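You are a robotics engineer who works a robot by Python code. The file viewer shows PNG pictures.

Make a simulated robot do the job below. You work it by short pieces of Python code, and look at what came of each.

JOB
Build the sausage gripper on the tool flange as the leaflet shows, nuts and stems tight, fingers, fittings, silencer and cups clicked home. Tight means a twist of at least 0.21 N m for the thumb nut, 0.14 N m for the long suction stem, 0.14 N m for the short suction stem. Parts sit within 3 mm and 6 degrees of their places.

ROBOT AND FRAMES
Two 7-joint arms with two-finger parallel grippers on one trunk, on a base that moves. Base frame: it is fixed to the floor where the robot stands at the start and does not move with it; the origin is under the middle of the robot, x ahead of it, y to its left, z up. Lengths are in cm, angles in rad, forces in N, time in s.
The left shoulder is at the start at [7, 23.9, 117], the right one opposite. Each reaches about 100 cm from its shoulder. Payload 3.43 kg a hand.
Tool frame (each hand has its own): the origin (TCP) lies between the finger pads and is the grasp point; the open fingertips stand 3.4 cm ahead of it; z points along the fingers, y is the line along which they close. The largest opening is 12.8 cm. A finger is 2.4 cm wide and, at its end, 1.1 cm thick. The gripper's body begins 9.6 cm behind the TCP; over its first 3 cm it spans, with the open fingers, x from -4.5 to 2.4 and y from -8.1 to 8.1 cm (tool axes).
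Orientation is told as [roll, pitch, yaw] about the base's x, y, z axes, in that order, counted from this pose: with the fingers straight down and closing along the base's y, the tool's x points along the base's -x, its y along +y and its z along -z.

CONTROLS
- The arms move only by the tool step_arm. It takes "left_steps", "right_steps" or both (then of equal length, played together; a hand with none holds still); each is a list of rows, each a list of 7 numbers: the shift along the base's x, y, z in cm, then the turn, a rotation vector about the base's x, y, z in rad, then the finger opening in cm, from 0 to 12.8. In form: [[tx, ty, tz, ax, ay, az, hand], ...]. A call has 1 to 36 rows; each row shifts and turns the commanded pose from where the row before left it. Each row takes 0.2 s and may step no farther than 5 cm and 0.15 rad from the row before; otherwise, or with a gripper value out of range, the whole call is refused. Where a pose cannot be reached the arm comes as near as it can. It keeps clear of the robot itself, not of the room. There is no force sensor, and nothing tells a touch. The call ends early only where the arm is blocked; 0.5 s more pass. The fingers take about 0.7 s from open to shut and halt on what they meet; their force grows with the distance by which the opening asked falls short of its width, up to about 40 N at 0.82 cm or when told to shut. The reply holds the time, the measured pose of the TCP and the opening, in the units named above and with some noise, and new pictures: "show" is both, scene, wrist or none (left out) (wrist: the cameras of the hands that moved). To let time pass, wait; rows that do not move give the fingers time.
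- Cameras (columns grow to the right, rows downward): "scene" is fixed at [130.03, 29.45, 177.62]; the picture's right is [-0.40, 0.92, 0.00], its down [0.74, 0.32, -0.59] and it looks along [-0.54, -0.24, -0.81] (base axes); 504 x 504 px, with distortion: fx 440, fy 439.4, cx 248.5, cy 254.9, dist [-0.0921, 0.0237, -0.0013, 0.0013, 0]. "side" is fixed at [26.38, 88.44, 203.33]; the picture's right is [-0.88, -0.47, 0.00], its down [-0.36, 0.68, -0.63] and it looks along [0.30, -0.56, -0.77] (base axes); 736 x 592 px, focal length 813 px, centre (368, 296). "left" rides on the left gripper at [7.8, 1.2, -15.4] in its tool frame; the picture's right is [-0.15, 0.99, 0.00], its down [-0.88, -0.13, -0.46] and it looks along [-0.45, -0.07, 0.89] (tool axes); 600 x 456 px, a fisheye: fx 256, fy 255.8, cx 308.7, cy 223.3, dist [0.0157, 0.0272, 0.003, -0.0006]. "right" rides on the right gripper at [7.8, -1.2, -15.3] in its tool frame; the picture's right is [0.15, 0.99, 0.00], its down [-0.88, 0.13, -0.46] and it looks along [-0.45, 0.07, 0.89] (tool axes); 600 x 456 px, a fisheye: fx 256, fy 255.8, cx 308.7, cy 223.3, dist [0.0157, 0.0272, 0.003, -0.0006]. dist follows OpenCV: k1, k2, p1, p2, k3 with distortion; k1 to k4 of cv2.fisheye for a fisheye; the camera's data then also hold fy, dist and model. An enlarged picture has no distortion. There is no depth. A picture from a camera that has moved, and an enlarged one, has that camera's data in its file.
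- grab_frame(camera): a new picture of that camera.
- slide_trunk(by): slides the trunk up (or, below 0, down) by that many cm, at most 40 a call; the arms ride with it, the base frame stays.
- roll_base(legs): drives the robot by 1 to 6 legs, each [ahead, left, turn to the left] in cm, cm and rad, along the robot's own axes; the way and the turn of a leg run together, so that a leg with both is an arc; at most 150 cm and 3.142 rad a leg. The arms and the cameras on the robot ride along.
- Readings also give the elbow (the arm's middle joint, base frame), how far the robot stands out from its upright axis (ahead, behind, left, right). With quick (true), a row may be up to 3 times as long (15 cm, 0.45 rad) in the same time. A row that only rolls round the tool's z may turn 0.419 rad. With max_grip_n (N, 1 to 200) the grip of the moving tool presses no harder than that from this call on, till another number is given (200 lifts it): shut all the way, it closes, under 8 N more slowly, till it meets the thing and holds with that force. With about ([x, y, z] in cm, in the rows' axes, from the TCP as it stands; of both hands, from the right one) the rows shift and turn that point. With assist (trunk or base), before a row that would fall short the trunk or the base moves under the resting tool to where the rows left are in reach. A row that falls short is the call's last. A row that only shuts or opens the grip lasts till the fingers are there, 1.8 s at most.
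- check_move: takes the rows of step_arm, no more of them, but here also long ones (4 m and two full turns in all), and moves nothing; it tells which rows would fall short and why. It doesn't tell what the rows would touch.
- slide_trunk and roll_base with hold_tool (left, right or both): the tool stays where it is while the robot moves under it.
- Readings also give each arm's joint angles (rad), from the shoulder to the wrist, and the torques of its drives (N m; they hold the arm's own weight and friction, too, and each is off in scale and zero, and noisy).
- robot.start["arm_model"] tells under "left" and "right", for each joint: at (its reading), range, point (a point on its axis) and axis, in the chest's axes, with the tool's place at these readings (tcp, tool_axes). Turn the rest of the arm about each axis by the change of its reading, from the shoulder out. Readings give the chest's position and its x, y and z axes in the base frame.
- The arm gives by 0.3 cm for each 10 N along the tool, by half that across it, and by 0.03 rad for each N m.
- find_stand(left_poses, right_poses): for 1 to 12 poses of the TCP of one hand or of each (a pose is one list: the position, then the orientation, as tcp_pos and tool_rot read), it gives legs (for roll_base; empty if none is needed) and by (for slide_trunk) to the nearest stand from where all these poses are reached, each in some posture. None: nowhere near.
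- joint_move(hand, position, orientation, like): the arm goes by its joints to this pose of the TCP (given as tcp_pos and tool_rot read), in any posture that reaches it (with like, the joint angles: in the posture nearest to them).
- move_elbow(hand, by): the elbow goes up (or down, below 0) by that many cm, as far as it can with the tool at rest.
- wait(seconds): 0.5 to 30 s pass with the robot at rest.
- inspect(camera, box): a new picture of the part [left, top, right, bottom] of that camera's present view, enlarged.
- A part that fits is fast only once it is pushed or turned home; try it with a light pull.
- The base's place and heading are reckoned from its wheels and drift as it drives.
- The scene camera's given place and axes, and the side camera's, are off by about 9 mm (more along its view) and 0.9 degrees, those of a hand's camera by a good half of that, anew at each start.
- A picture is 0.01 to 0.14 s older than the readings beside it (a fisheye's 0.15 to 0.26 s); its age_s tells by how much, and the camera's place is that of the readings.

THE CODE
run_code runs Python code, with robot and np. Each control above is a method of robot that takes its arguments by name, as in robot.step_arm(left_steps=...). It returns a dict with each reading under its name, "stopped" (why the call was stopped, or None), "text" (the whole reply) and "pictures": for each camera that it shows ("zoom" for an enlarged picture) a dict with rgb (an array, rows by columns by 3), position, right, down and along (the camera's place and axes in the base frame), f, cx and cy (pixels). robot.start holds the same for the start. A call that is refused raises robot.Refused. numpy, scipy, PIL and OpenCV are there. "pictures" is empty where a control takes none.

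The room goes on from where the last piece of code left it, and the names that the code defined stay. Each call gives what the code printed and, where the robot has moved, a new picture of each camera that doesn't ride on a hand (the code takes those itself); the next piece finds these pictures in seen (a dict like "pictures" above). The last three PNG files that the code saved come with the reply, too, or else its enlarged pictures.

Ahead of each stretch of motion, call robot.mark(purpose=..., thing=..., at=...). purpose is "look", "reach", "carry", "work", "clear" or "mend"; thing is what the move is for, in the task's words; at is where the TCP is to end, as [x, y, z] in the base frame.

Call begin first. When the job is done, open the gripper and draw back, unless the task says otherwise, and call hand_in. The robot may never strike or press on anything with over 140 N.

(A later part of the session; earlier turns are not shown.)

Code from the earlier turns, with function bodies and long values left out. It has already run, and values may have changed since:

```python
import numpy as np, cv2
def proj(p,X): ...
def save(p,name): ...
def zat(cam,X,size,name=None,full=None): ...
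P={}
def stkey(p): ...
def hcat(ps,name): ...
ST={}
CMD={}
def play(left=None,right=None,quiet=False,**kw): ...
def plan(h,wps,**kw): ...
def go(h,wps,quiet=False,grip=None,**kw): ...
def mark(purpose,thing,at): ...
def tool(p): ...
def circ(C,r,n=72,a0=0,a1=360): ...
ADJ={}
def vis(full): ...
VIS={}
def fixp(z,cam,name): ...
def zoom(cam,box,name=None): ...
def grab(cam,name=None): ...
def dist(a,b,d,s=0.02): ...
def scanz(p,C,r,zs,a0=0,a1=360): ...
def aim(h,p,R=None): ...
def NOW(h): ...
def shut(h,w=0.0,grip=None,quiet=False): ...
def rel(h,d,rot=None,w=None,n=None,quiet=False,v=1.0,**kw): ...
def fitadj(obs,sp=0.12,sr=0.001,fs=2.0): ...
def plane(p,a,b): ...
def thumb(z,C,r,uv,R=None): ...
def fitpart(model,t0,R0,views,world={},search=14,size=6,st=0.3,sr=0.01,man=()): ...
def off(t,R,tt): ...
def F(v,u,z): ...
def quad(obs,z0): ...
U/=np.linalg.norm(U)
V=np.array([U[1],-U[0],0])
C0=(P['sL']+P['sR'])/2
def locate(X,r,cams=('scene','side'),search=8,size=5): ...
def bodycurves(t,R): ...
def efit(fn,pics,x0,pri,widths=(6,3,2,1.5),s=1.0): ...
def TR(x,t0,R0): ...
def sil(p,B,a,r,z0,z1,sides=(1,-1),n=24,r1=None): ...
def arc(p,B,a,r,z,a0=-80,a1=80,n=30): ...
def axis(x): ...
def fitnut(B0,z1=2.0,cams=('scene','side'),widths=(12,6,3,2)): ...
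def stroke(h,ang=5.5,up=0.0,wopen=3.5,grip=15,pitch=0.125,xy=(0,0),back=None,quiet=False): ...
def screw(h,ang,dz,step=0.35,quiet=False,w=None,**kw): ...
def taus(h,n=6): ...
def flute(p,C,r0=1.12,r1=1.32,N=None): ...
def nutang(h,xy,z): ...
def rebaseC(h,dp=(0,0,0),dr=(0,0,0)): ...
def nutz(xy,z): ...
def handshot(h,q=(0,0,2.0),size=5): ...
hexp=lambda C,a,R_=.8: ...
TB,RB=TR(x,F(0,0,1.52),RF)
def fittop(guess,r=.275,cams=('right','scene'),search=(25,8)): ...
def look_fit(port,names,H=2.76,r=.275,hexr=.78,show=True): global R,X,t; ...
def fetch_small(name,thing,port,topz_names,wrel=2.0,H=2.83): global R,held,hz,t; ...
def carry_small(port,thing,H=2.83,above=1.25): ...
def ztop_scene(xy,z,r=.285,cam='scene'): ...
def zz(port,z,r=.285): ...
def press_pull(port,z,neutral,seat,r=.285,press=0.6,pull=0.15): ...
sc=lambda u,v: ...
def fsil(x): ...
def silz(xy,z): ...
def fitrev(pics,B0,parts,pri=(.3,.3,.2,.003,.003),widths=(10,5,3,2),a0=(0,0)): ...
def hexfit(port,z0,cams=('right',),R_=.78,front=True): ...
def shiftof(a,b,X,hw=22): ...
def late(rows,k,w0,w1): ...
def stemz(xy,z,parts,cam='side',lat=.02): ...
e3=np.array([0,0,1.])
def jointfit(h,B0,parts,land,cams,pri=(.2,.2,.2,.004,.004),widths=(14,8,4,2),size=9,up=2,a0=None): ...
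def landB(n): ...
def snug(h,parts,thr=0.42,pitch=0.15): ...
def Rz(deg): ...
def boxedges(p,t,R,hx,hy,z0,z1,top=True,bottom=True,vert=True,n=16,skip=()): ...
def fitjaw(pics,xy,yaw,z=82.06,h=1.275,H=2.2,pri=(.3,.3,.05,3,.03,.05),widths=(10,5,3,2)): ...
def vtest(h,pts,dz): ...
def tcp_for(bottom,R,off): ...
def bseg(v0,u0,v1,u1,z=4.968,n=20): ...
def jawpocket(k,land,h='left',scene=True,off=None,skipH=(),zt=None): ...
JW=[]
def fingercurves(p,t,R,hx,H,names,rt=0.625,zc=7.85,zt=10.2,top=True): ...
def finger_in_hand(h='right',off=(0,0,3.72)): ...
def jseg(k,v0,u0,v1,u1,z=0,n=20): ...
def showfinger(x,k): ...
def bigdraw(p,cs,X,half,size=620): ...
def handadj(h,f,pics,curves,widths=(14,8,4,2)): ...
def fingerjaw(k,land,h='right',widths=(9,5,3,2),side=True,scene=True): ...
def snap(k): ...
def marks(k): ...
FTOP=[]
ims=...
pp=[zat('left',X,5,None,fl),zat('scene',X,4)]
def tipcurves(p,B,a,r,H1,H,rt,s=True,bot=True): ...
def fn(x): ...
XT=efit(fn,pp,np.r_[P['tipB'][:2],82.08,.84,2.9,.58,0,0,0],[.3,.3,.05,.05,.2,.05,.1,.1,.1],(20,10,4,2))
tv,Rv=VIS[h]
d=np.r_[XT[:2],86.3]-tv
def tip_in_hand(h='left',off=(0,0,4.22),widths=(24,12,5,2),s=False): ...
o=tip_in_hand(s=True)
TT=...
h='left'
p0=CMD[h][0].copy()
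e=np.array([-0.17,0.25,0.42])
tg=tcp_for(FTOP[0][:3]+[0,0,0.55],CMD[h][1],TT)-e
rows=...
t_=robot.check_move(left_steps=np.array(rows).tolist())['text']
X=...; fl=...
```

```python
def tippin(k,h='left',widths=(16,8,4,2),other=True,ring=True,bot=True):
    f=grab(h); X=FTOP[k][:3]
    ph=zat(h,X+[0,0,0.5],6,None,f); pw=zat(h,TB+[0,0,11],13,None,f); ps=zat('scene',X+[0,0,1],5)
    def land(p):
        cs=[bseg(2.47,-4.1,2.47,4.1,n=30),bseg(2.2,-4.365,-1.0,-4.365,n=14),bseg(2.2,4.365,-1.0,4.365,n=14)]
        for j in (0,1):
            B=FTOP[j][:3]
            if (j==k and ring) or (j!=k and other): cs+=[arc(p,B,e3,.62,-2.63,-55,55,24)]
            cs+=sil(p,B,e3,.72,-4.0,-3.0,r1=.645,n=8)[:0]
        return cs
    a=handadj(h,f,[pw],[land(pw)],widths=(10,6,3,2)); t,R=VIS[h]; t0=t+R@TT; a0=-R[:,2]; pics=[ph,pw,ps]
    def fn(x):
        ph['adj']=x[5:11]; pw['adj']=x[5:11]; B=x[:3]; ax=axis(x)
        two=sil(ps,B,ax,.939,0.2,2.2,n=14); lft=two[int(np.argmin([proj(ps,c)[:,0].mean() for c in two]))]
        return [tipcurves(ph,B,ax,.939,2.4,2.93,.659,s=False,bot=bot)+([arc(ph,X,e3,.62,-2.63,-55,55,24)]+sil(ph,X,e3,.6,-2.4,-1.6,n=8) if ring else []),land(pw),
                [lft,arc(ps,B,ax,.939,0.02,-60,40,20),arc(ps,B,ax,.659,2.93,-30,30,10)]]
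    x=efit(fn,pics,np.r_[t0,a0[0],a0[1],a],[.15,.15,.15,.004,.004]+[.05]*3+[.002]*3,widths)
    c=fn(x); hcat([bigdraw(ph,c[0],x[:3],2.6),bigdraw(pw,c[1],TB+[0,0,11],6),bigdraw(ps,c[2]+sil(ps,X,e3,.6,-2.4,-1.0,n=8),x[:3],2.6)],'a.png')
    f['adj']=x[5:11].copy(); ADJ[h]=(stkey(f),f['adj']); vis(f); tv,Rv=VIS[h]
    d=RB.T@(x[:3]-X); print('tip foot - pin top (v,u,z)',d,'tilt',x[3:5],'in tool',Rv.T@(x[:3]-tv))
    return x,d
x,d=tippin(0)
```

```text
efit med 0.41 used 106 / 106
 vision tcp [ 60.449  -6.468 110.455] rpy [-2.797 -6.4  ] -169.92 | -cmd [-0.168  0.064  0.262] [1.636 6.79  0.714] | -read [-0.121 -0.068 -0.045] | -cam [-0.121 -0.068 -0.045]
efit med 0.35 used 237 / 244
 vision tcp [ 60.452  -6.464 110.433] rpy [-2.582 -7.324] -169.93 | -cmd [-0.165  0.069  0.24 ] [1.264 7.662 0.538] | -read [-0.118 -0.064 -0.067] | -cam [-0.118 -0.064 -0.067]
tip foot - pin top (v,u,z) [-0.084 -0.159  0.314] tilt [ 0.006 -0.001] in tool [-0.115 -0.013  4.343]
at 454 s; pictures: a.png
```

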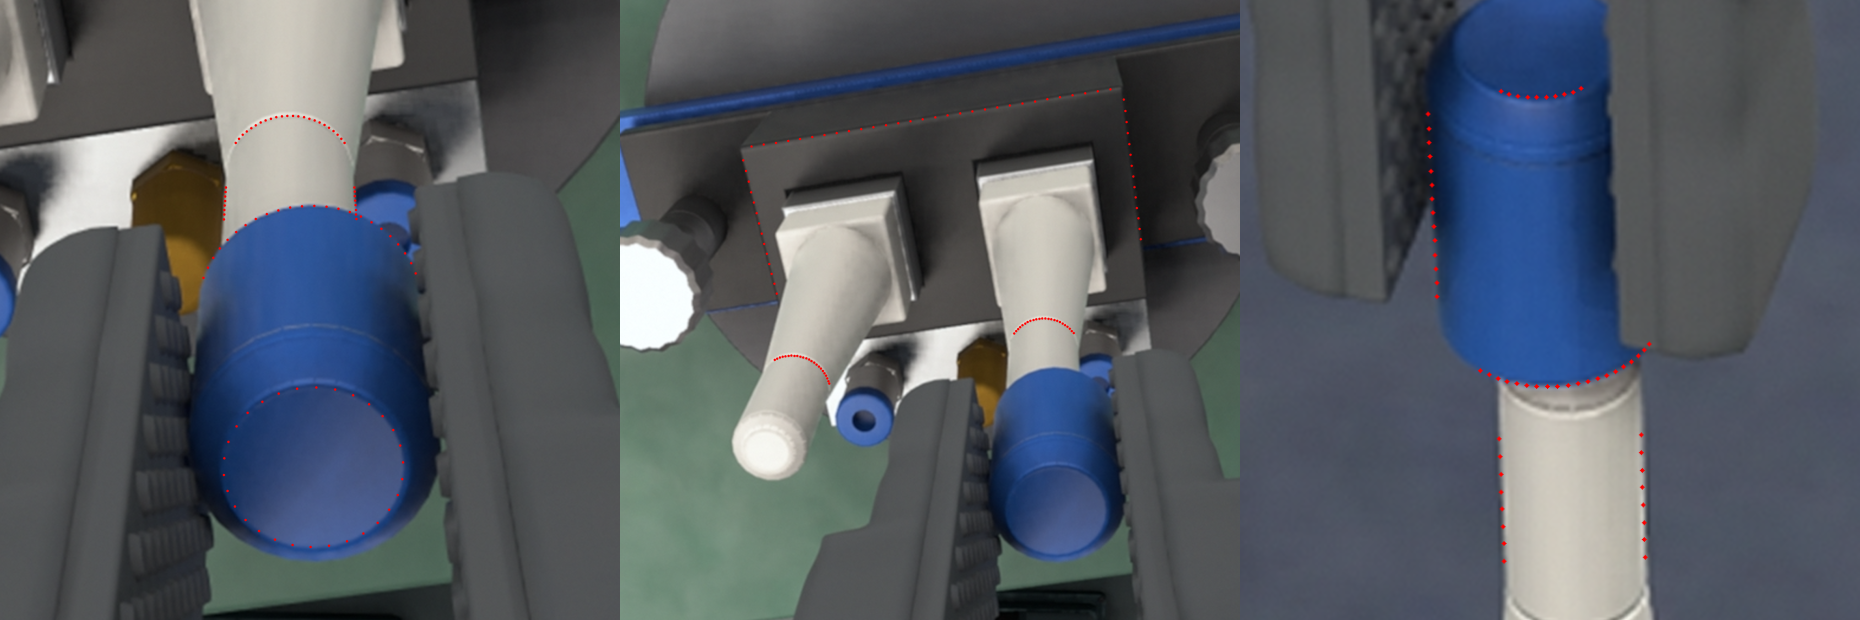

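```python
h='left'; dd=RB@np.array([0.07,0.13,-0.22])
mark('carry','tip',CMD[h][0]+dd)
rel(h,dd,n=1)
TT=np.array([-0.11,-0.01,4.33])
x,d=tippin(0,widths=(12,6,3,2))
```

```text
left p [ 60.54  -6.31 110.15] rpy [-0.001 -0.001] -169.94 w 1.89 | err [-0.124  0.083  0.177] [0.81  1.159 0.398] | q [ 1.54  0.15 -1.72  1.95 -1.66  1.44  1.98] tau [23.65  1.35  8.1   0.03 -0.23 -0.28  0.08]
efit med 0.24 used 106 / 106
 vision tcp [ 60.54   -6.288 110.293] rpy [-1.772 -1.549] -169.92 | -cmd [-0.124  0.105  0.32 ] [1.475 1.835 0.701] | -read [-0.     0.022  0.143] | -cam [-0.     0.022  0.143]
efit med 0.29 used 230 / 244
 vision tcp [ 60.539  -6.289 110.297] rpy [-1.613 -1.606] -169.94 | -cmd [-0.124  0.104  0.324] [1.308 1.863 0.403] | -read [-0.001  0.021  0.147] | -cam [-0.001  0.021  0.147]
tip foot - pin top (v,u,z) [ 0.024 -0.003  0.086] tilt [ 0.003 -0.001] in tool [-0.148 -0.015  4.435]
at 455 s; pictures: scene, side, a.png
```

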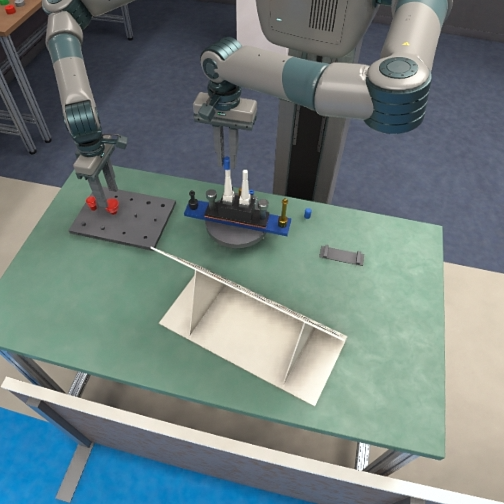

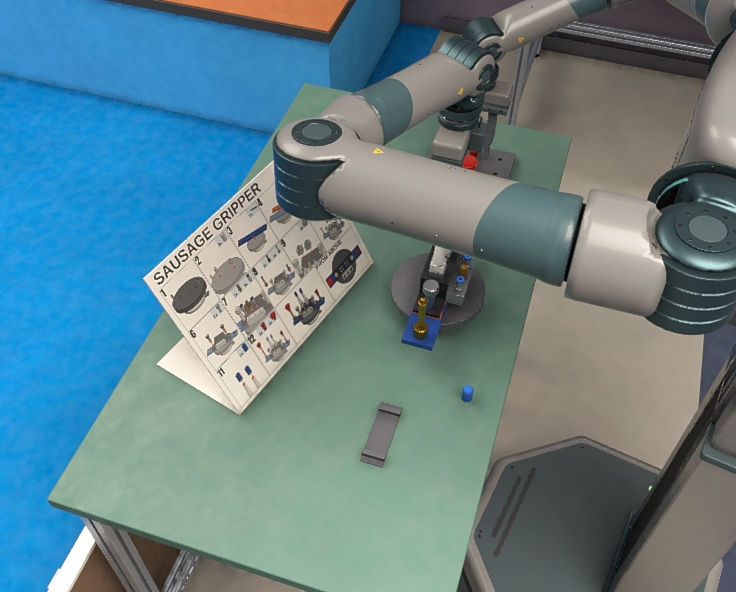

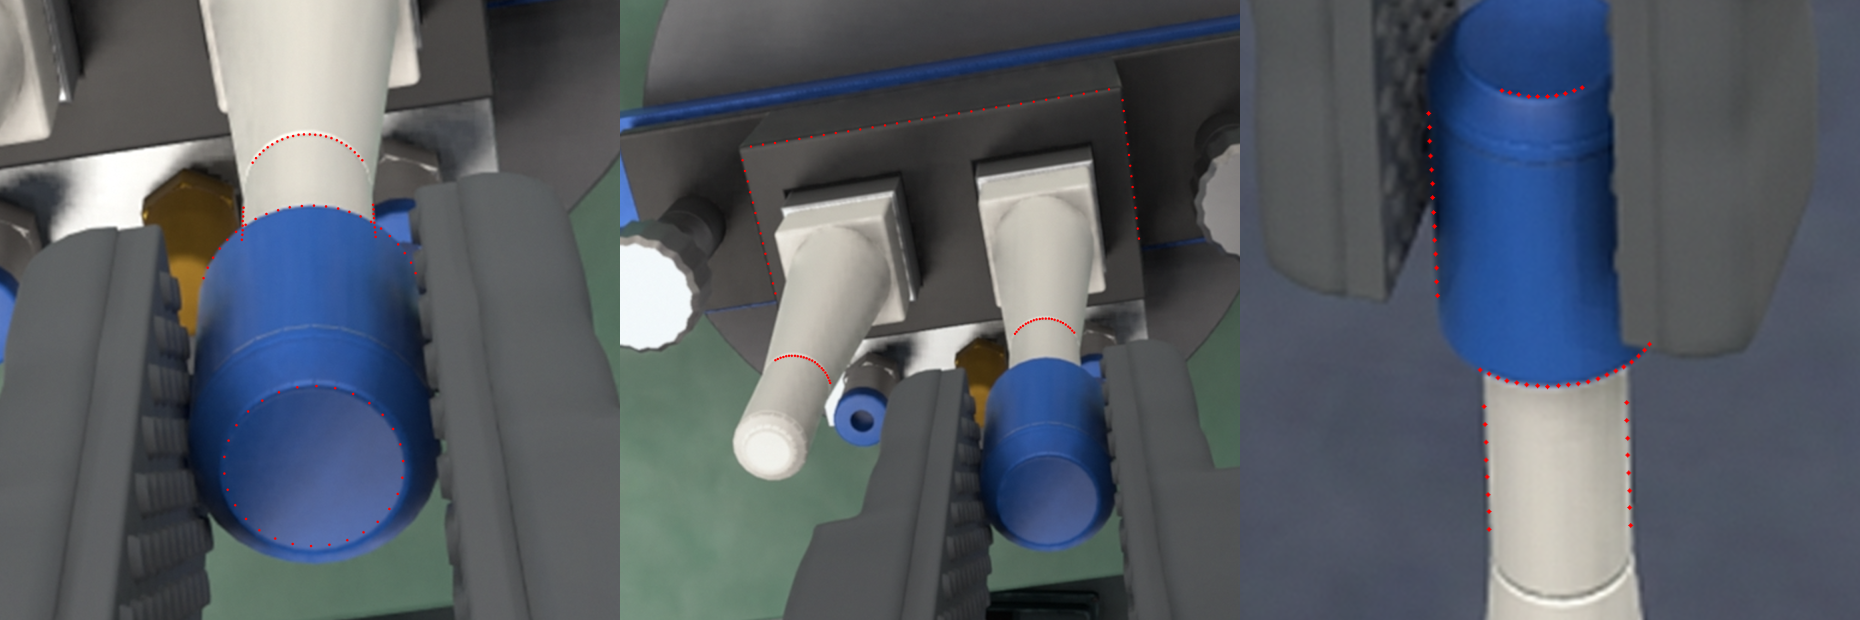

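```python
h='left'
def tipz(k,z,name='a.png',free=False):
    X=np.r_[FTOP[k][:2],z]; ps=zat('scene',X+[0,0,1],5)
    def fn(x):
        two=sil(ps,x[:3],e3,.939,0.2,2.2,n=14); lft=two[int(np.argmin([proj(ps,c)[:,0].mean() for c in two]))]
        return [(two if free else [lft])+[arc(ps,x[:3],e3,.939,0.02,-60,40,20),arc(ps,x[:3],e3,.659,2.93,-30,30,10)]]
    x=efit(fn,[ps],X,[.004,.02,.3],(14,7,3,2)); save(bigdraw(ps,fn(x)[0],X+[0,0,.5],2.8),name); print('tip foot - pin top',RB.T@(x-FTOP[k][:3])); return x[2]
pre=ST[h]['tau'].copy()
mark('carry','tip',CMD[h][0]+[0,0,-2.5])
rel(h,[0,0,-2.5],n=5)
zt=tipz(0,FTOP[0][2]+0.09-2.45); print(ST[h]['tau']-pre)
```

```text
left p [ 60.66  -6.34 107.76] rpy [-0.001 -0.005] -170.05 w 1.89 | err [-0.004  0.053  0.287] [ 0.117  5.098 -1.604] | q [ 1.5   0.15 -1.74  1.93 -1.7   1.42  1.97] tau [22.57  0.22  7.96 -0.38 -0.24 -0.23  0.15]
efit med 0.77 used 40 / 44
tip foot - pin top [-0.002  0.    -2.401]
[-1.08 -1.13 -0.14 -0.41 -0.01  0.05  0.07]
at 456 s; pictures: scene, side, a.png
```

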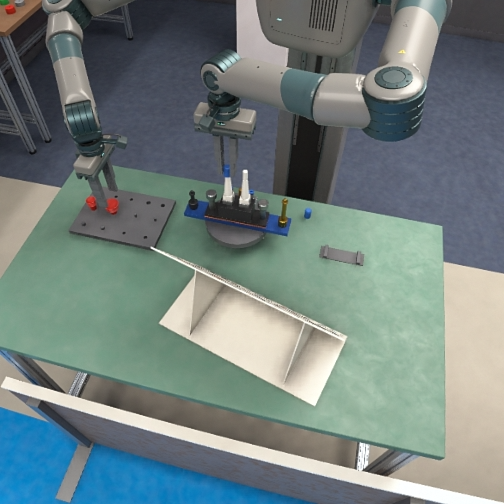

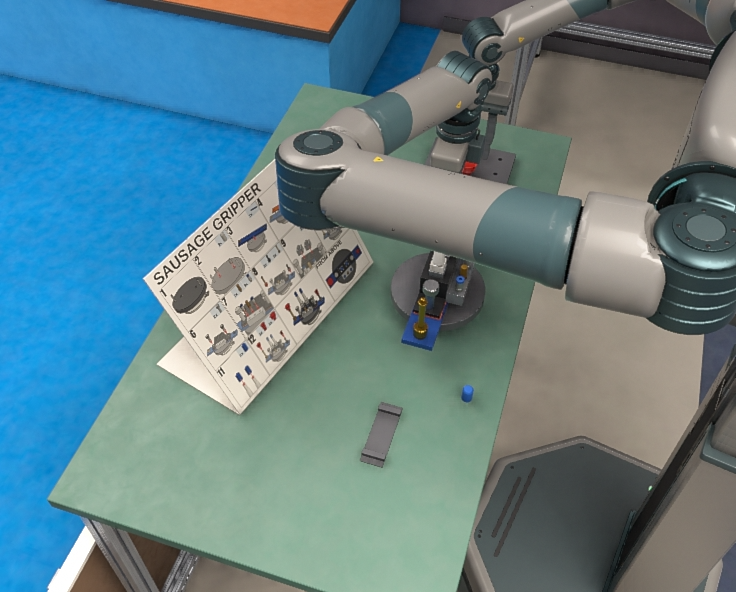

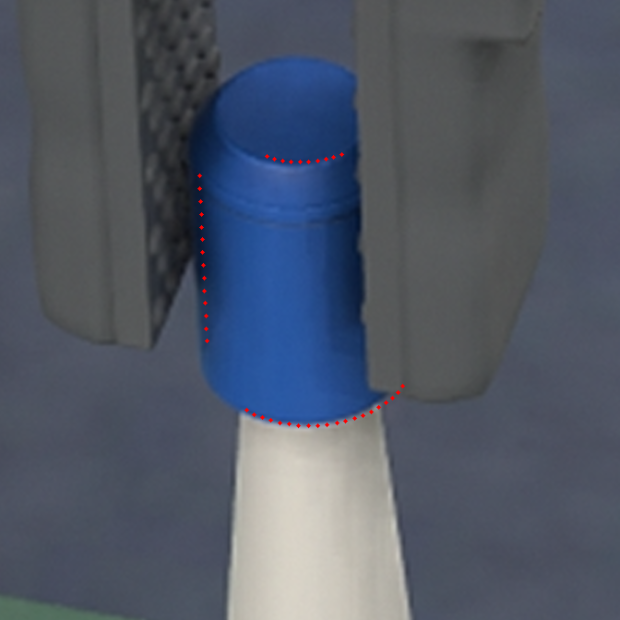

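```python
h='left'
mark('work','tip',CMD[h][0]+[0,0,-0.55])
rel(h,[0,0,-0.55],n=2)
zt=tipz(0,zt-0.1); print(ST[h]['tau']-pre)
```

```text
left p [ 60.64  -6.36 107.74] rpy [ 0.004 -0.003] -169.94 w 1.89 | err [-0.024  0.033  0.817] [-4.462  2.256  0.404] | q [ 1.5   0.15 -1.74  1.93 -1.71  1.42  1.97] tau [18.68 -0.14  2.64  0.66 -0.32 -0.2   0.11]
efit med 0.74 used 39 / 44
tip foot - pin top [-0.002 -0.001 -2.414]
[-4.97 -1.49 -5.46  0.63 -0.09  0.08  0.03]
at 458 s; pictures: scene, side, a.png
```

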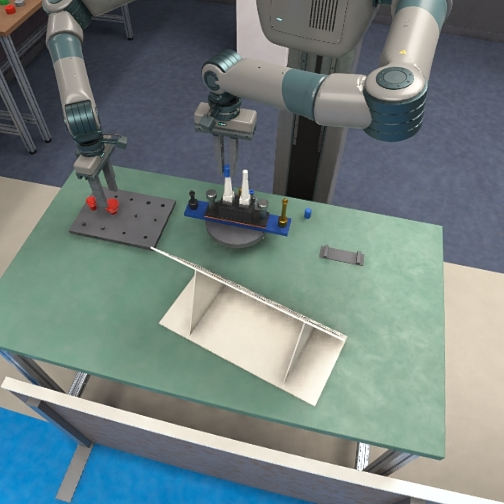

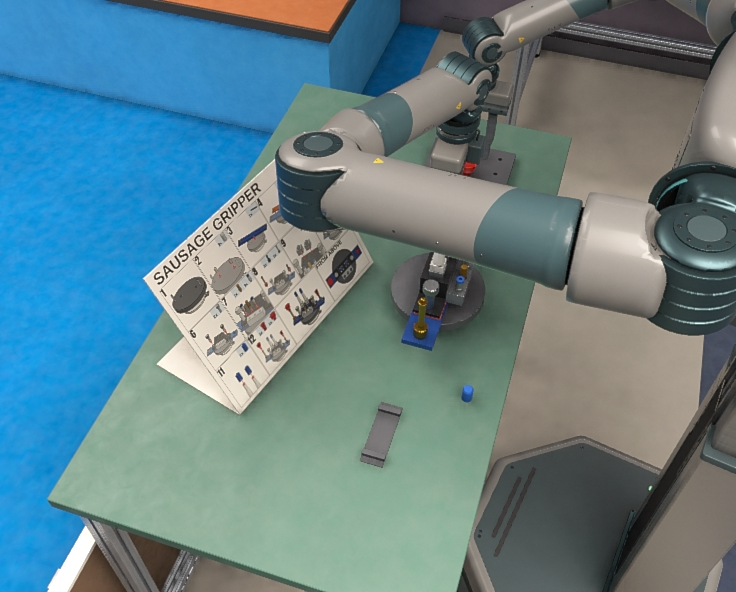

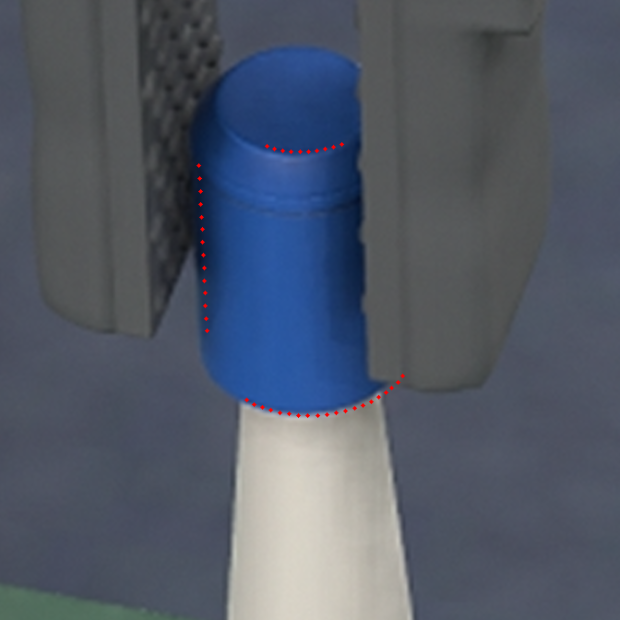

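```python
h='left'
X=np.r_[P['tipA'][:2],83.6]; pp=[zat('side',X,4),zat('scene',X,4)]
fn=lambda x:[tipcurves(p,x[:3],e3,.939,2.4,2.93,.659) for p in pp]
XTA=efit(fn,pp,np.r_[P['tipA'][:2],82.08],[.3,.3,.05],(16,8,4,2)); print(XTA)
hcat([bigdraw(p,c,X,2.2,500) for p,c in zip(pp,fn(XTA))],'b.png')
p0=CMD[h][0]+[0,0,0.45]; e=np.array([-0.2,0.3,0.36]); g=np.r_[XTA[:2],86.33]-e
CMD0=CMD[h]; rebaseC(h,(0,0,0.45))
rows=plan(h,[(p0+[0,0,3.8],None,2.7),(p0+[-5,2.5,4.0],None,2.7),(g+[1.5,-2.0,8.5],None,2.7),(g+[0,0,4],None,2.7),(g,None,2.7)],v=3.3,blend=2.0)
CMD[h]=CMD0
rows=np.vstack([[[0,0,0.45,0,0,0,0],[0,0,0,0,0,0,0],[0,0,0,0,0,0,2.7],[0,0,0,0,0,0,2.7]],rows]); rows[len(rows)-7:,6]=3.3
cs=np.cumsum(rows[:,:3],0)+CMD[h][0]+e
print(np.round(np.c_[cs,(cs-C0)@V,(cs-C0)@U,rows[:,6]],1)); t_=robot.check_move(left_steps=np.array(rows).tolist())['text']; print(t_)
```

```text
efit med 0.42 used 135 / 148
[46.412 12.272 81.997]
[[ 60.5  -6.1 107.7   0.2  -2.1   0. ]
 [ 60.5  -6.1 107.7   0.2  -2.1   0. ]
 [ 60.5  -6.1 107.7   0.2  -2.1   2.7]
 [ 60.5  -6.1 107.7   0.2  -2.1   2.7]
 [ 60.5  -6.1 109.3   0.2  -2.1   1.1]
 [ 59.6  -5.7 111.4  -0.6  -1.5   2.7]
 [ 57.   -4.4 111.7  -2.9   0.2   2.7]
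 [ 55.1  -2.8 110.7  -4.6   2.1   2.7]
 [ 54.   -1.  108.5  -5.3   4.1   2.7]
 [ 53.    0.9 106.3  -5.9   6.1   2.7]
 [ 52.    2.7 104.   -6.6   8.1   2.7]
 [ 51.    4.6 101.8  -7.3  10.1   2.7]
 [ 50.    6.4  99.6  -7.9  12.    3.3]
 [ 49.    8.2  97.3  -8.6  14.    3.3]
 [ 48.   10.   95.   -9.3  15.9   3.3]
 [ 47.1  11.3  92.5  -9.9  17.4   3.3]
 [ 46.5  12.2  89.7 -10.4  18.4   3.3]
 [ 46.4  12.3  87.4 -10.5  18.5   3.3]
 [ 46.4  12.3  86.3 -10.5  18.5   3.3]]
every row is in reach
at 458 s; pictures: scene, side, b.png
```

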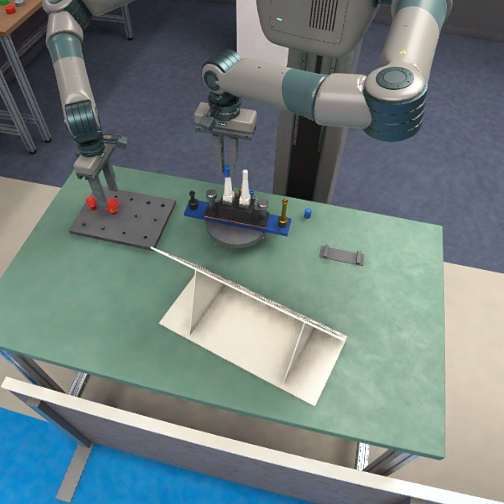

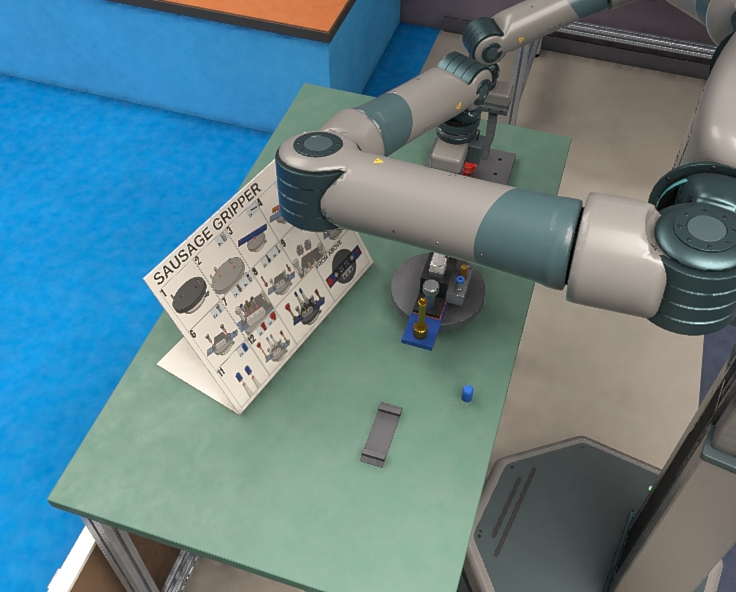

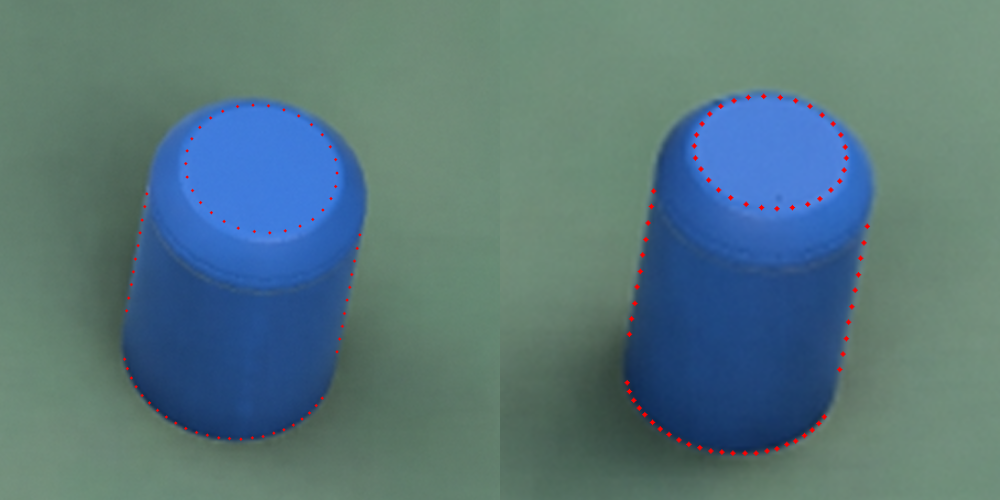

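```python
h='left'
rows[2:,6]=2.7; rows[len(rows)-7:,6]=3.3; print(rows[:,6])
mark('clear','tip',p0+[0,0,4]); mark('reach','tip',g)
r=play(left=rows)
o=tip_in_hand(s=True,widths=(30,14,5,2))
zt0=tipz(0,zt,free=True)
```

```text
[0.  0.  2.7 2.7 2.7 2.7 2.7 2.7 2.7 2.7 2.7 2.7 3.3 3.3 3.3 3.3 3.3 3.3 3.3]
left p [46.69 12.2  86.5 ] rpy [ 0.002 -0.005] -169.94 w 3.34 | err [0.078 0.228 0.53 ] [-2.842  4.574  0.403] | q [ 1.12  0.51 -2.13  2.22 -2.39  1.26  2.13] tau [17.16  2.12  4.21  4.21 -0.39 -0.26  0.1 ]
efit med 0.24 used 74 / 74
[46.499 12.374 82.208  0.003  0.002] in tool [-0.131 -0.216  4.292]
efit med 0.36 used 56 / 58
tip foot - pin top [-0.006 -0.024 -2.421]
at 463 s; pictures: scene, side, b.png, a.png
```

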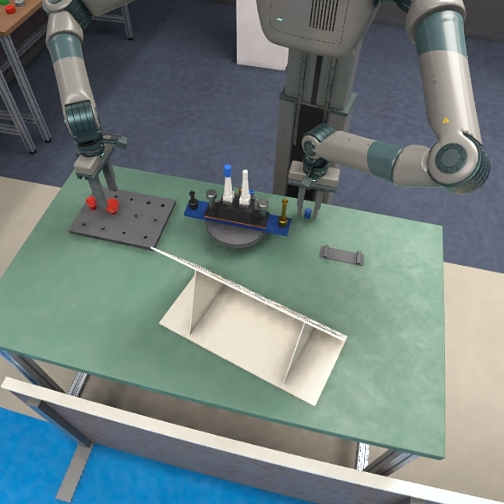

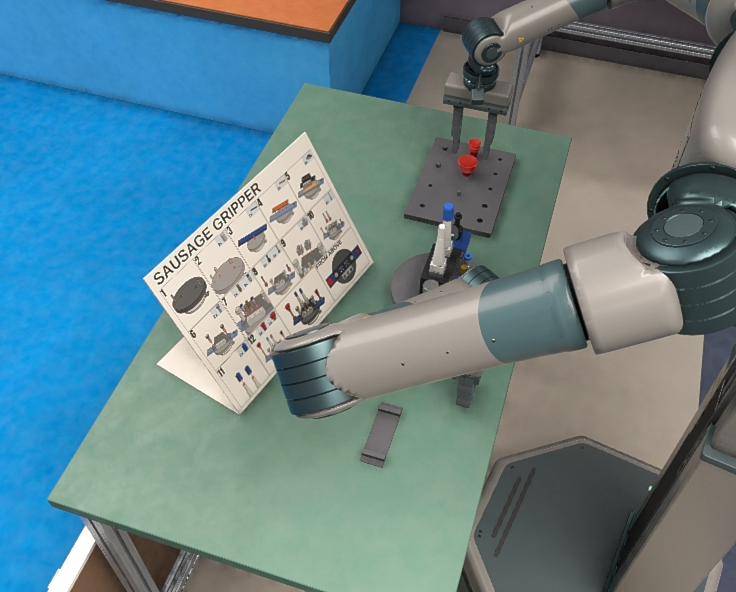

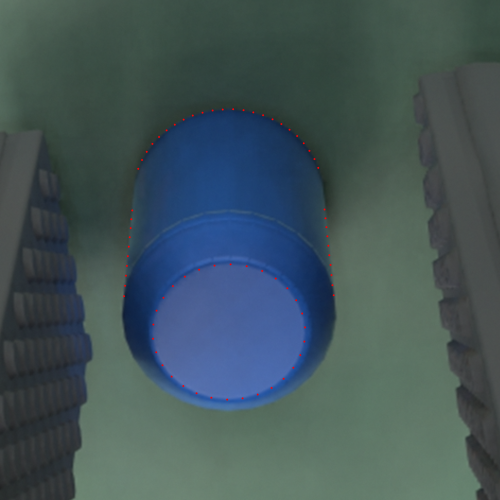

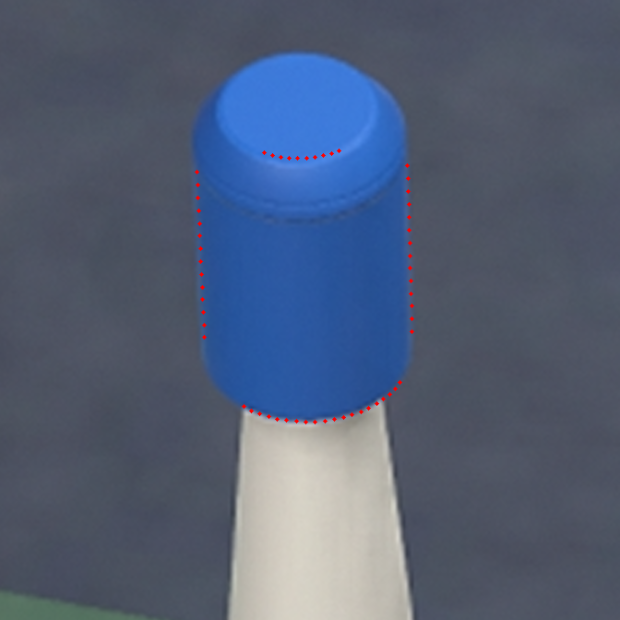

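```python
h='left'
mark('reach','tip',CMD[h][0])
shut(h,0,grip=15); TT=tip_in_hand(off=(o[0],-0.02,o[2]))
if abs(ST[h]['w']-1.89)<0.1:
    p0=CMD[h][0].copy(); e=np.array([-0.15,0.15,0.3])
    tg=tcp_for(FTOP[1][:3]+[0,0,0.45],CMD[h][1],TT+[0,0,0.08])-e
    rows=plan(h,[(p0+[0.2,-0.2,3.0],None,None),(tg-5.5*V+5*U+[0,0,-1.0],None,None),(tg-1.5*V+1.2*U+[0,0,1.8],None,None),(tg+[0,0,1.0],None,None),(tg,None,None)],v=3.2,blend=2.0)
    cs=np.cumsum(rows[:,:3],0)+CMD[h][0]+e
    print(np.round(np.c_[cs,(cs-C0)@V,(cs-C0)@U,rows[:,6]],1)); t_=robot.check_move(left_steps=np.array(rows).tolist())['text']; print(t_)
```

```text
left p [46.68 12.18 86.49] rpy [ 0.002 -0.003] -169.94 w 1.8 | err [0.068 0.208 0.52 ] [-2.493  2.605  0.401] | q [ 1.12  0.51 -2.13  2.22 -2.39  1.27  2.13] tau [17.95  2.65  4.47  4.34 -0.36 -0.04  0.08]
efit med 0.15 used 53 / 54
[46.479 12.145 82.24  -0.001  0.002] in tool [-0.19  -0.009  4.25 ]
[[ 46.6  12.   87.8 -10.4  18.2   0. ]
 [ 47.1  11.3  90.6  -9.9  17.3   0. ]
 [ 48.    9.9  93.3  -9.3  15.9   0. ]
 [ 48.9   8.6  96.   -8.6  14.5   0. ]
 [ 49.8   7.4  98.6  -8.   13.    0. ]
 [ 50.7   6.1 101.3  -7.3  11.6   0. ]
 [ 51.6   4.8 104.   -6.7  10.2   0. ]
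 [ 52.5   3.5 106.6  -6.    8.7   0. ]
 [ 53.6   2.1 109.1  -5.2   7.2   0. ]
 [ 55.5   0.7 110.8  -3.5   5.4   0. ]
 [ 58.   -1.  112.1  -1.3   3.4   0. ]
 [ 59.7  -1.9 111.4   0.1   2.2   0. ]
 [ 59.8  -1.9 110.6   0.2   2.1   0. ]]
every row is in reach
at 465 s; pictures: scene, side, b.png
```

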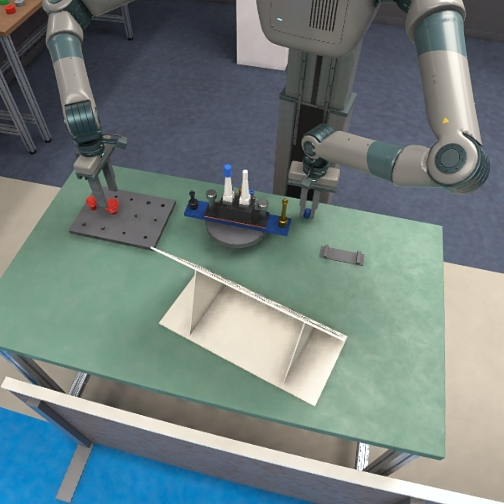

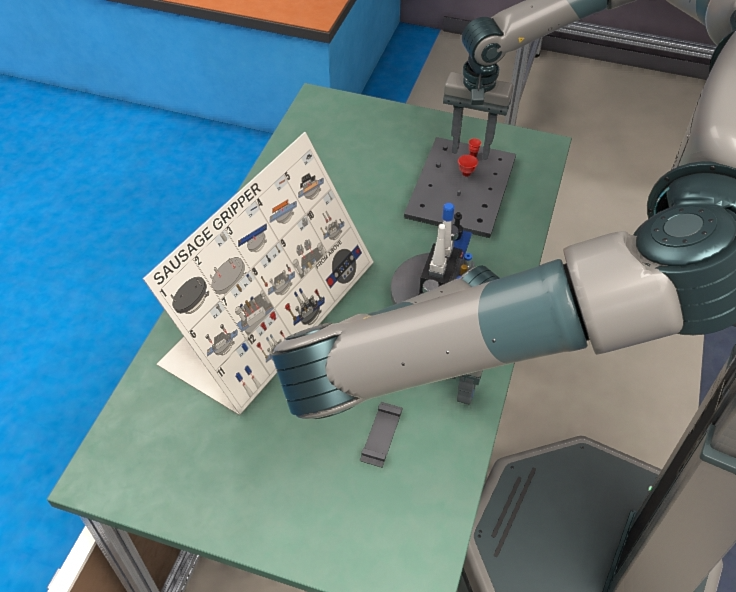

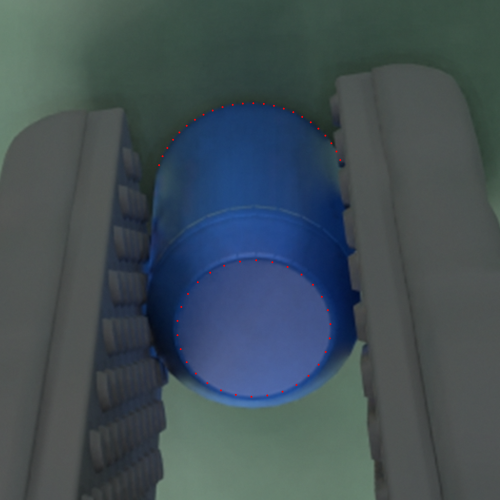

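```python
h='left'
mark('carry','tip',tg); r=play(left=rows)
TT=TT+[-0.02,0,0.07]
x,d=tippin(1,other=False)
```

```text
left p [ 59.78  -1.69 110.45] rpy [-0.002  0.001] -170.0 w 1.8 | err [-0.141  0.39   0.195] [ 2.143 -0.637 -0.601] | q [ 1.54  0.25 -1.74  2.06 -1.68  1.43  1.99] tau [22.99  0.85  6.82  0.59 -0.32 -0.29  0.09]
efit med 0.35 used 82 / 82
 vision tcp [ 59.762  -1.698 110.551] rpy [-2.214 -1.385] -169.95 | -cmd [-0.159  0.382  0.297] [1.938 1.749 0.149] | -read [-0.018 -0.008  0.101] | -cam [-0.018 -0.008  0.101]
efit med 0.27 used 210 / 220
 vision tcp [ 59.769  -1.709 110.53 ] rpy [-2.385 -2.062] -169.96 | -cmd [-0.153  0.371  0.276] [1.989 2.447 0.015] | -read [-0.011 -0.019  0.08 ] | -cam [-0.011 -0.019  0.08 ]
tip foot - pin top (v,u,z) [0.015 0.227 0.478] tilt [ 0.    -0.001] in tool [-0.203 -0.008  4.278]
at 468 s; pictures: scene, side, a.png
```

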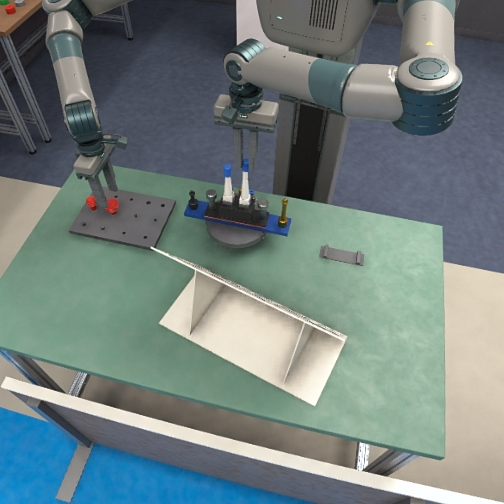

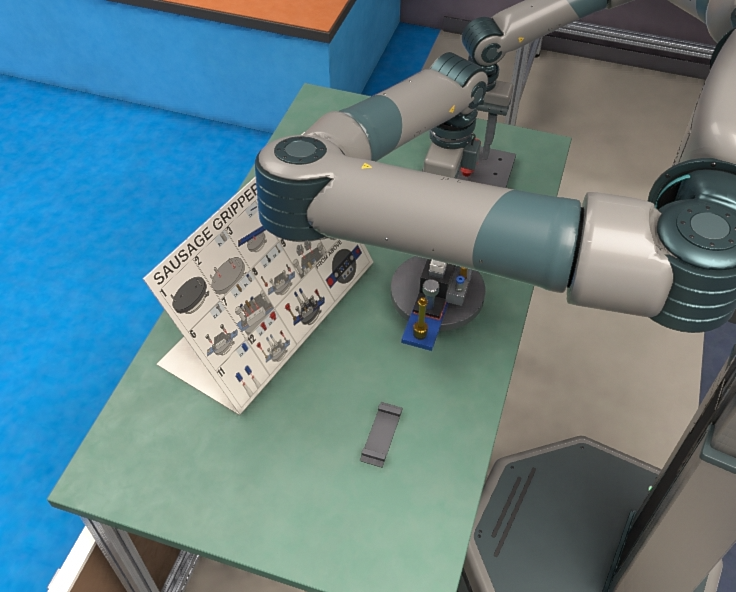

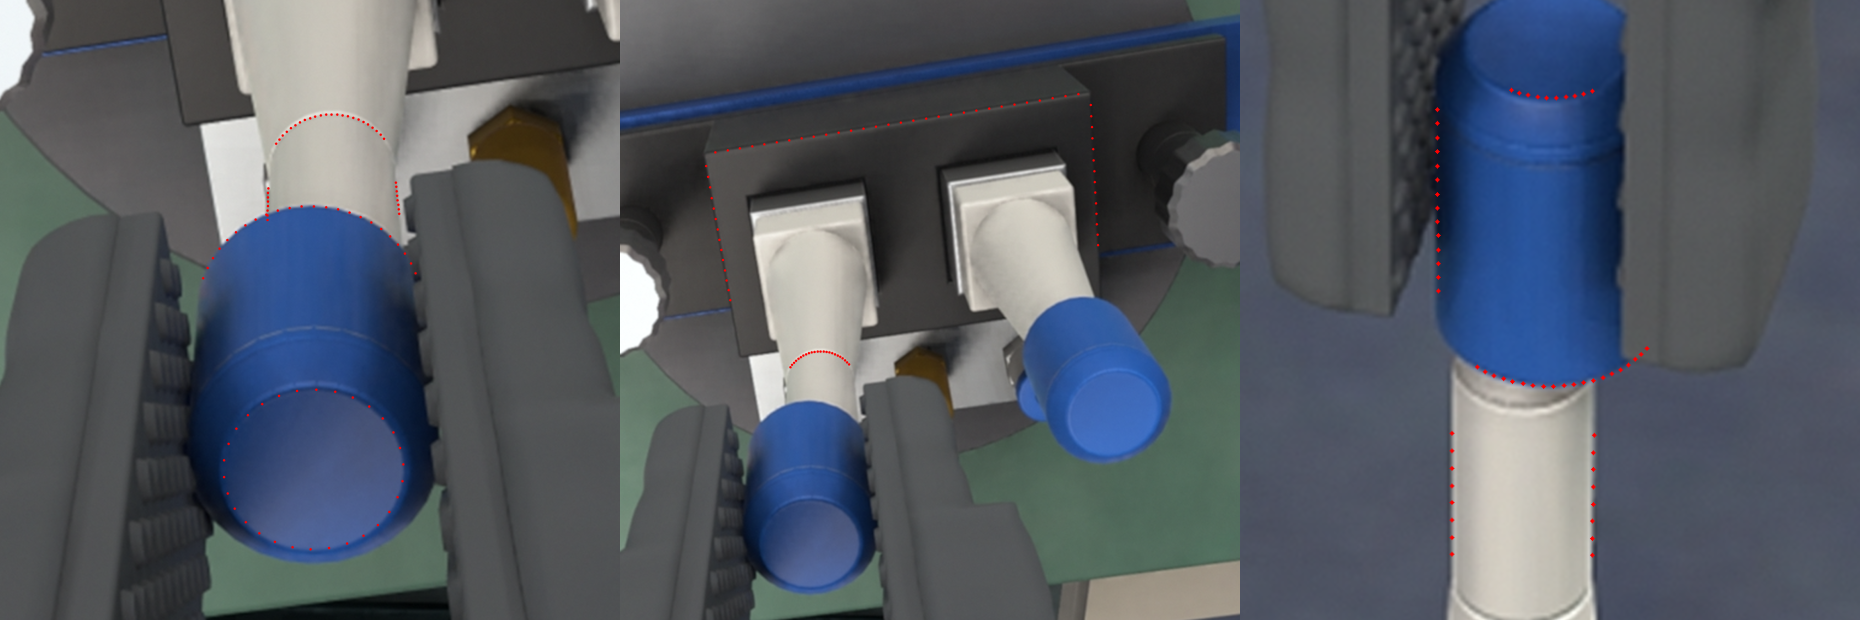

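```python
h='left'; dd=RB@np.array([-0.01,-0.19,-0.36])
mark('carry','tip',CMD[h][0]+dd)
rel(h,dd,n=1)
x,d=tippin(1,other=False,widths=(12,6,3,2))
if np.hypot(d[0],d[1])<0.08:
    pre=ST[h]['tau'].copy(); dz=-(d[2]+2.4+0.4)
    mark('work','tip',CMD[h][0]+[0,0,dz])
    rel(h,RB@np.array([-0.5*d[0],-0.5*d[1],dz]),n=6)
    zt=tipz(1,FTOP[1][2]-2.41,'b.png'); print(ST[h]['tau']-pre)
```

```text
left p [ 59.82  -1.9  110.07] rpy [-0.002  0.001] -170.0 w 1.8 | err [-0.125  0.37   0.175] [ 2.143 -0.637 -0.601] | q [ 1.54  0.25 -1.74  2.05 -1.69  1.43  1.99] tau [24.64  1.42  6.99  0.01 -0.15 -0.11  0.06]
efit med 0.24 used 82 / 82
 vision tcp [ 59.796  -2.016 110.167] rpy [-1.806 -0.421] -169.96 | -cmd [-0.149  0.254  0.272] [ 1.705  0.729 -0.04 ] | -read [-0.024 -0.116  0.097] | -cam [-0.024 -0.116  0.097]
efit med 0.2 used 211 / 220
 vision tcp [ 59.799  -2.024 110.151] rpy [-1.878 -0.834] -169.97 | -cmd [-0.146  0.245  0.257] [ 1.704  1.148 -0.17 ] | -read [-0.021 -0.124  0.081] | -cam [-0.021 -0.124  0.081]
tip foot - pin top (v,u,z) [-0.008 -0.087  0.097] tilt [-0.    -0.001] in tool [-0.206 -0.012  4.281]
at 469 s; pictures: scene, side, a.png
```

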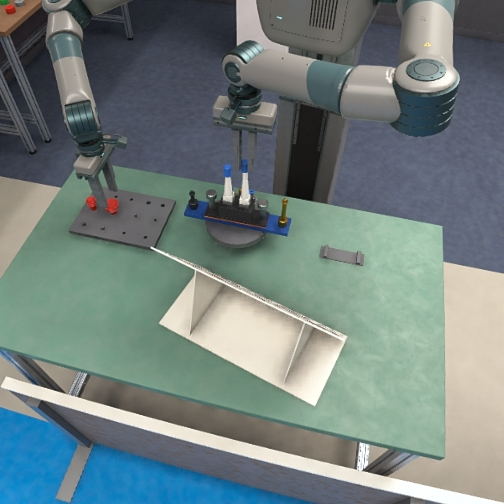

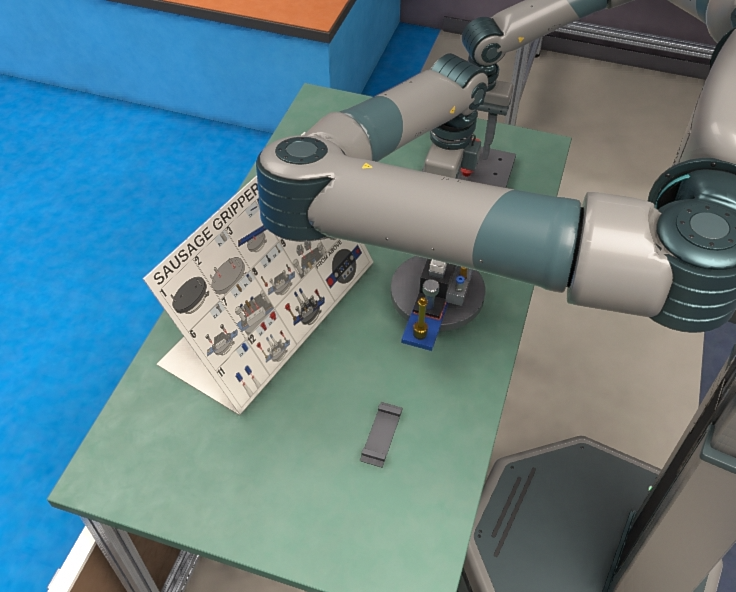

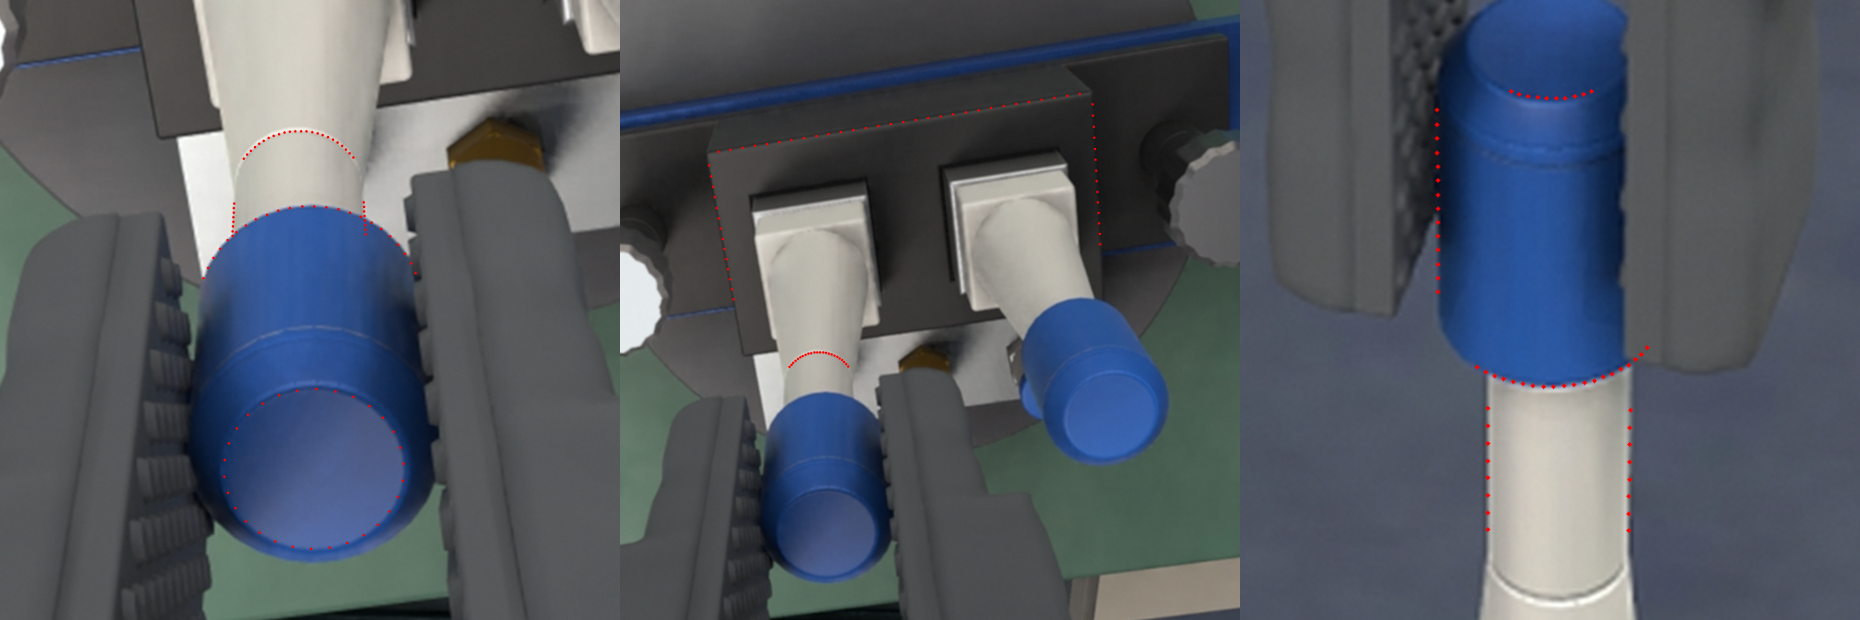

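```python
h='left'; pre=ST[h]['tau'].copy()
mark('work','tip',CMD[h][0]+[0,0,-2.9])
play(left=[np.r_[0.05*U+[0,0,-0.15],0,0,0,0],[0,0,-0.4,0,0,0,0],[0,0,-0.45,0,0,0,0]])
zt=tipz(1,FTOP[1][2]-0.85,'a.png'); print(ST[h]['tau']-pre)
if zt<FTOP[1][2]-0.65 and (ST[h]['tau']-pre)[0]>-3.5:
    rel(h,[0,0,-1.9],n=4)
    zt=tipz(1,FTOP[1][2]-2.41,'b.png'); print(ST[h]['tau']-pre)
```

```text
left p [ 59.8   -1.86 109.36] rpy [-0.002  0.001] -170.0 w 1.8 | err [-0.136  0.36   0.465] [ 2.143 -0.637 -0.601] | q [ 1.52  0.25 -1.75  2.05 -1.7   1.42  1.99] tau [23.17  0.98  7.27  0.12 -0.25 -0.23  0.2 ]
efit med 0.53 used 41 / 44
tip foot - pin top [ 0.002  0.016 -0.736]
[-1.47 -0.44  0.28  0.11 -0.1  -0.12  0.14]
left p [ 59.75  -1.88 107.67] rpy [-0.002  0.002] -170.0 w 1.8 | err [-0.186  0.34   0.675] [ 2.317 -1.621 -0.6  ] | q [ 1.5   0.24 -1.77  2.04 -1.74  1.41  1.99] tau [19.68 -0.34  3.61 -0.22 -0.26 -0.37  0.19]
efit med 0.35 used 41 / 44
tip foot - pin top [-0.     0.012 -2.324]
[-4.96 -1.76 -3.38 -0.23 -0.11 -0.26  0.13]
at 471 s; pictures: scene, side, a.png, b.png
```

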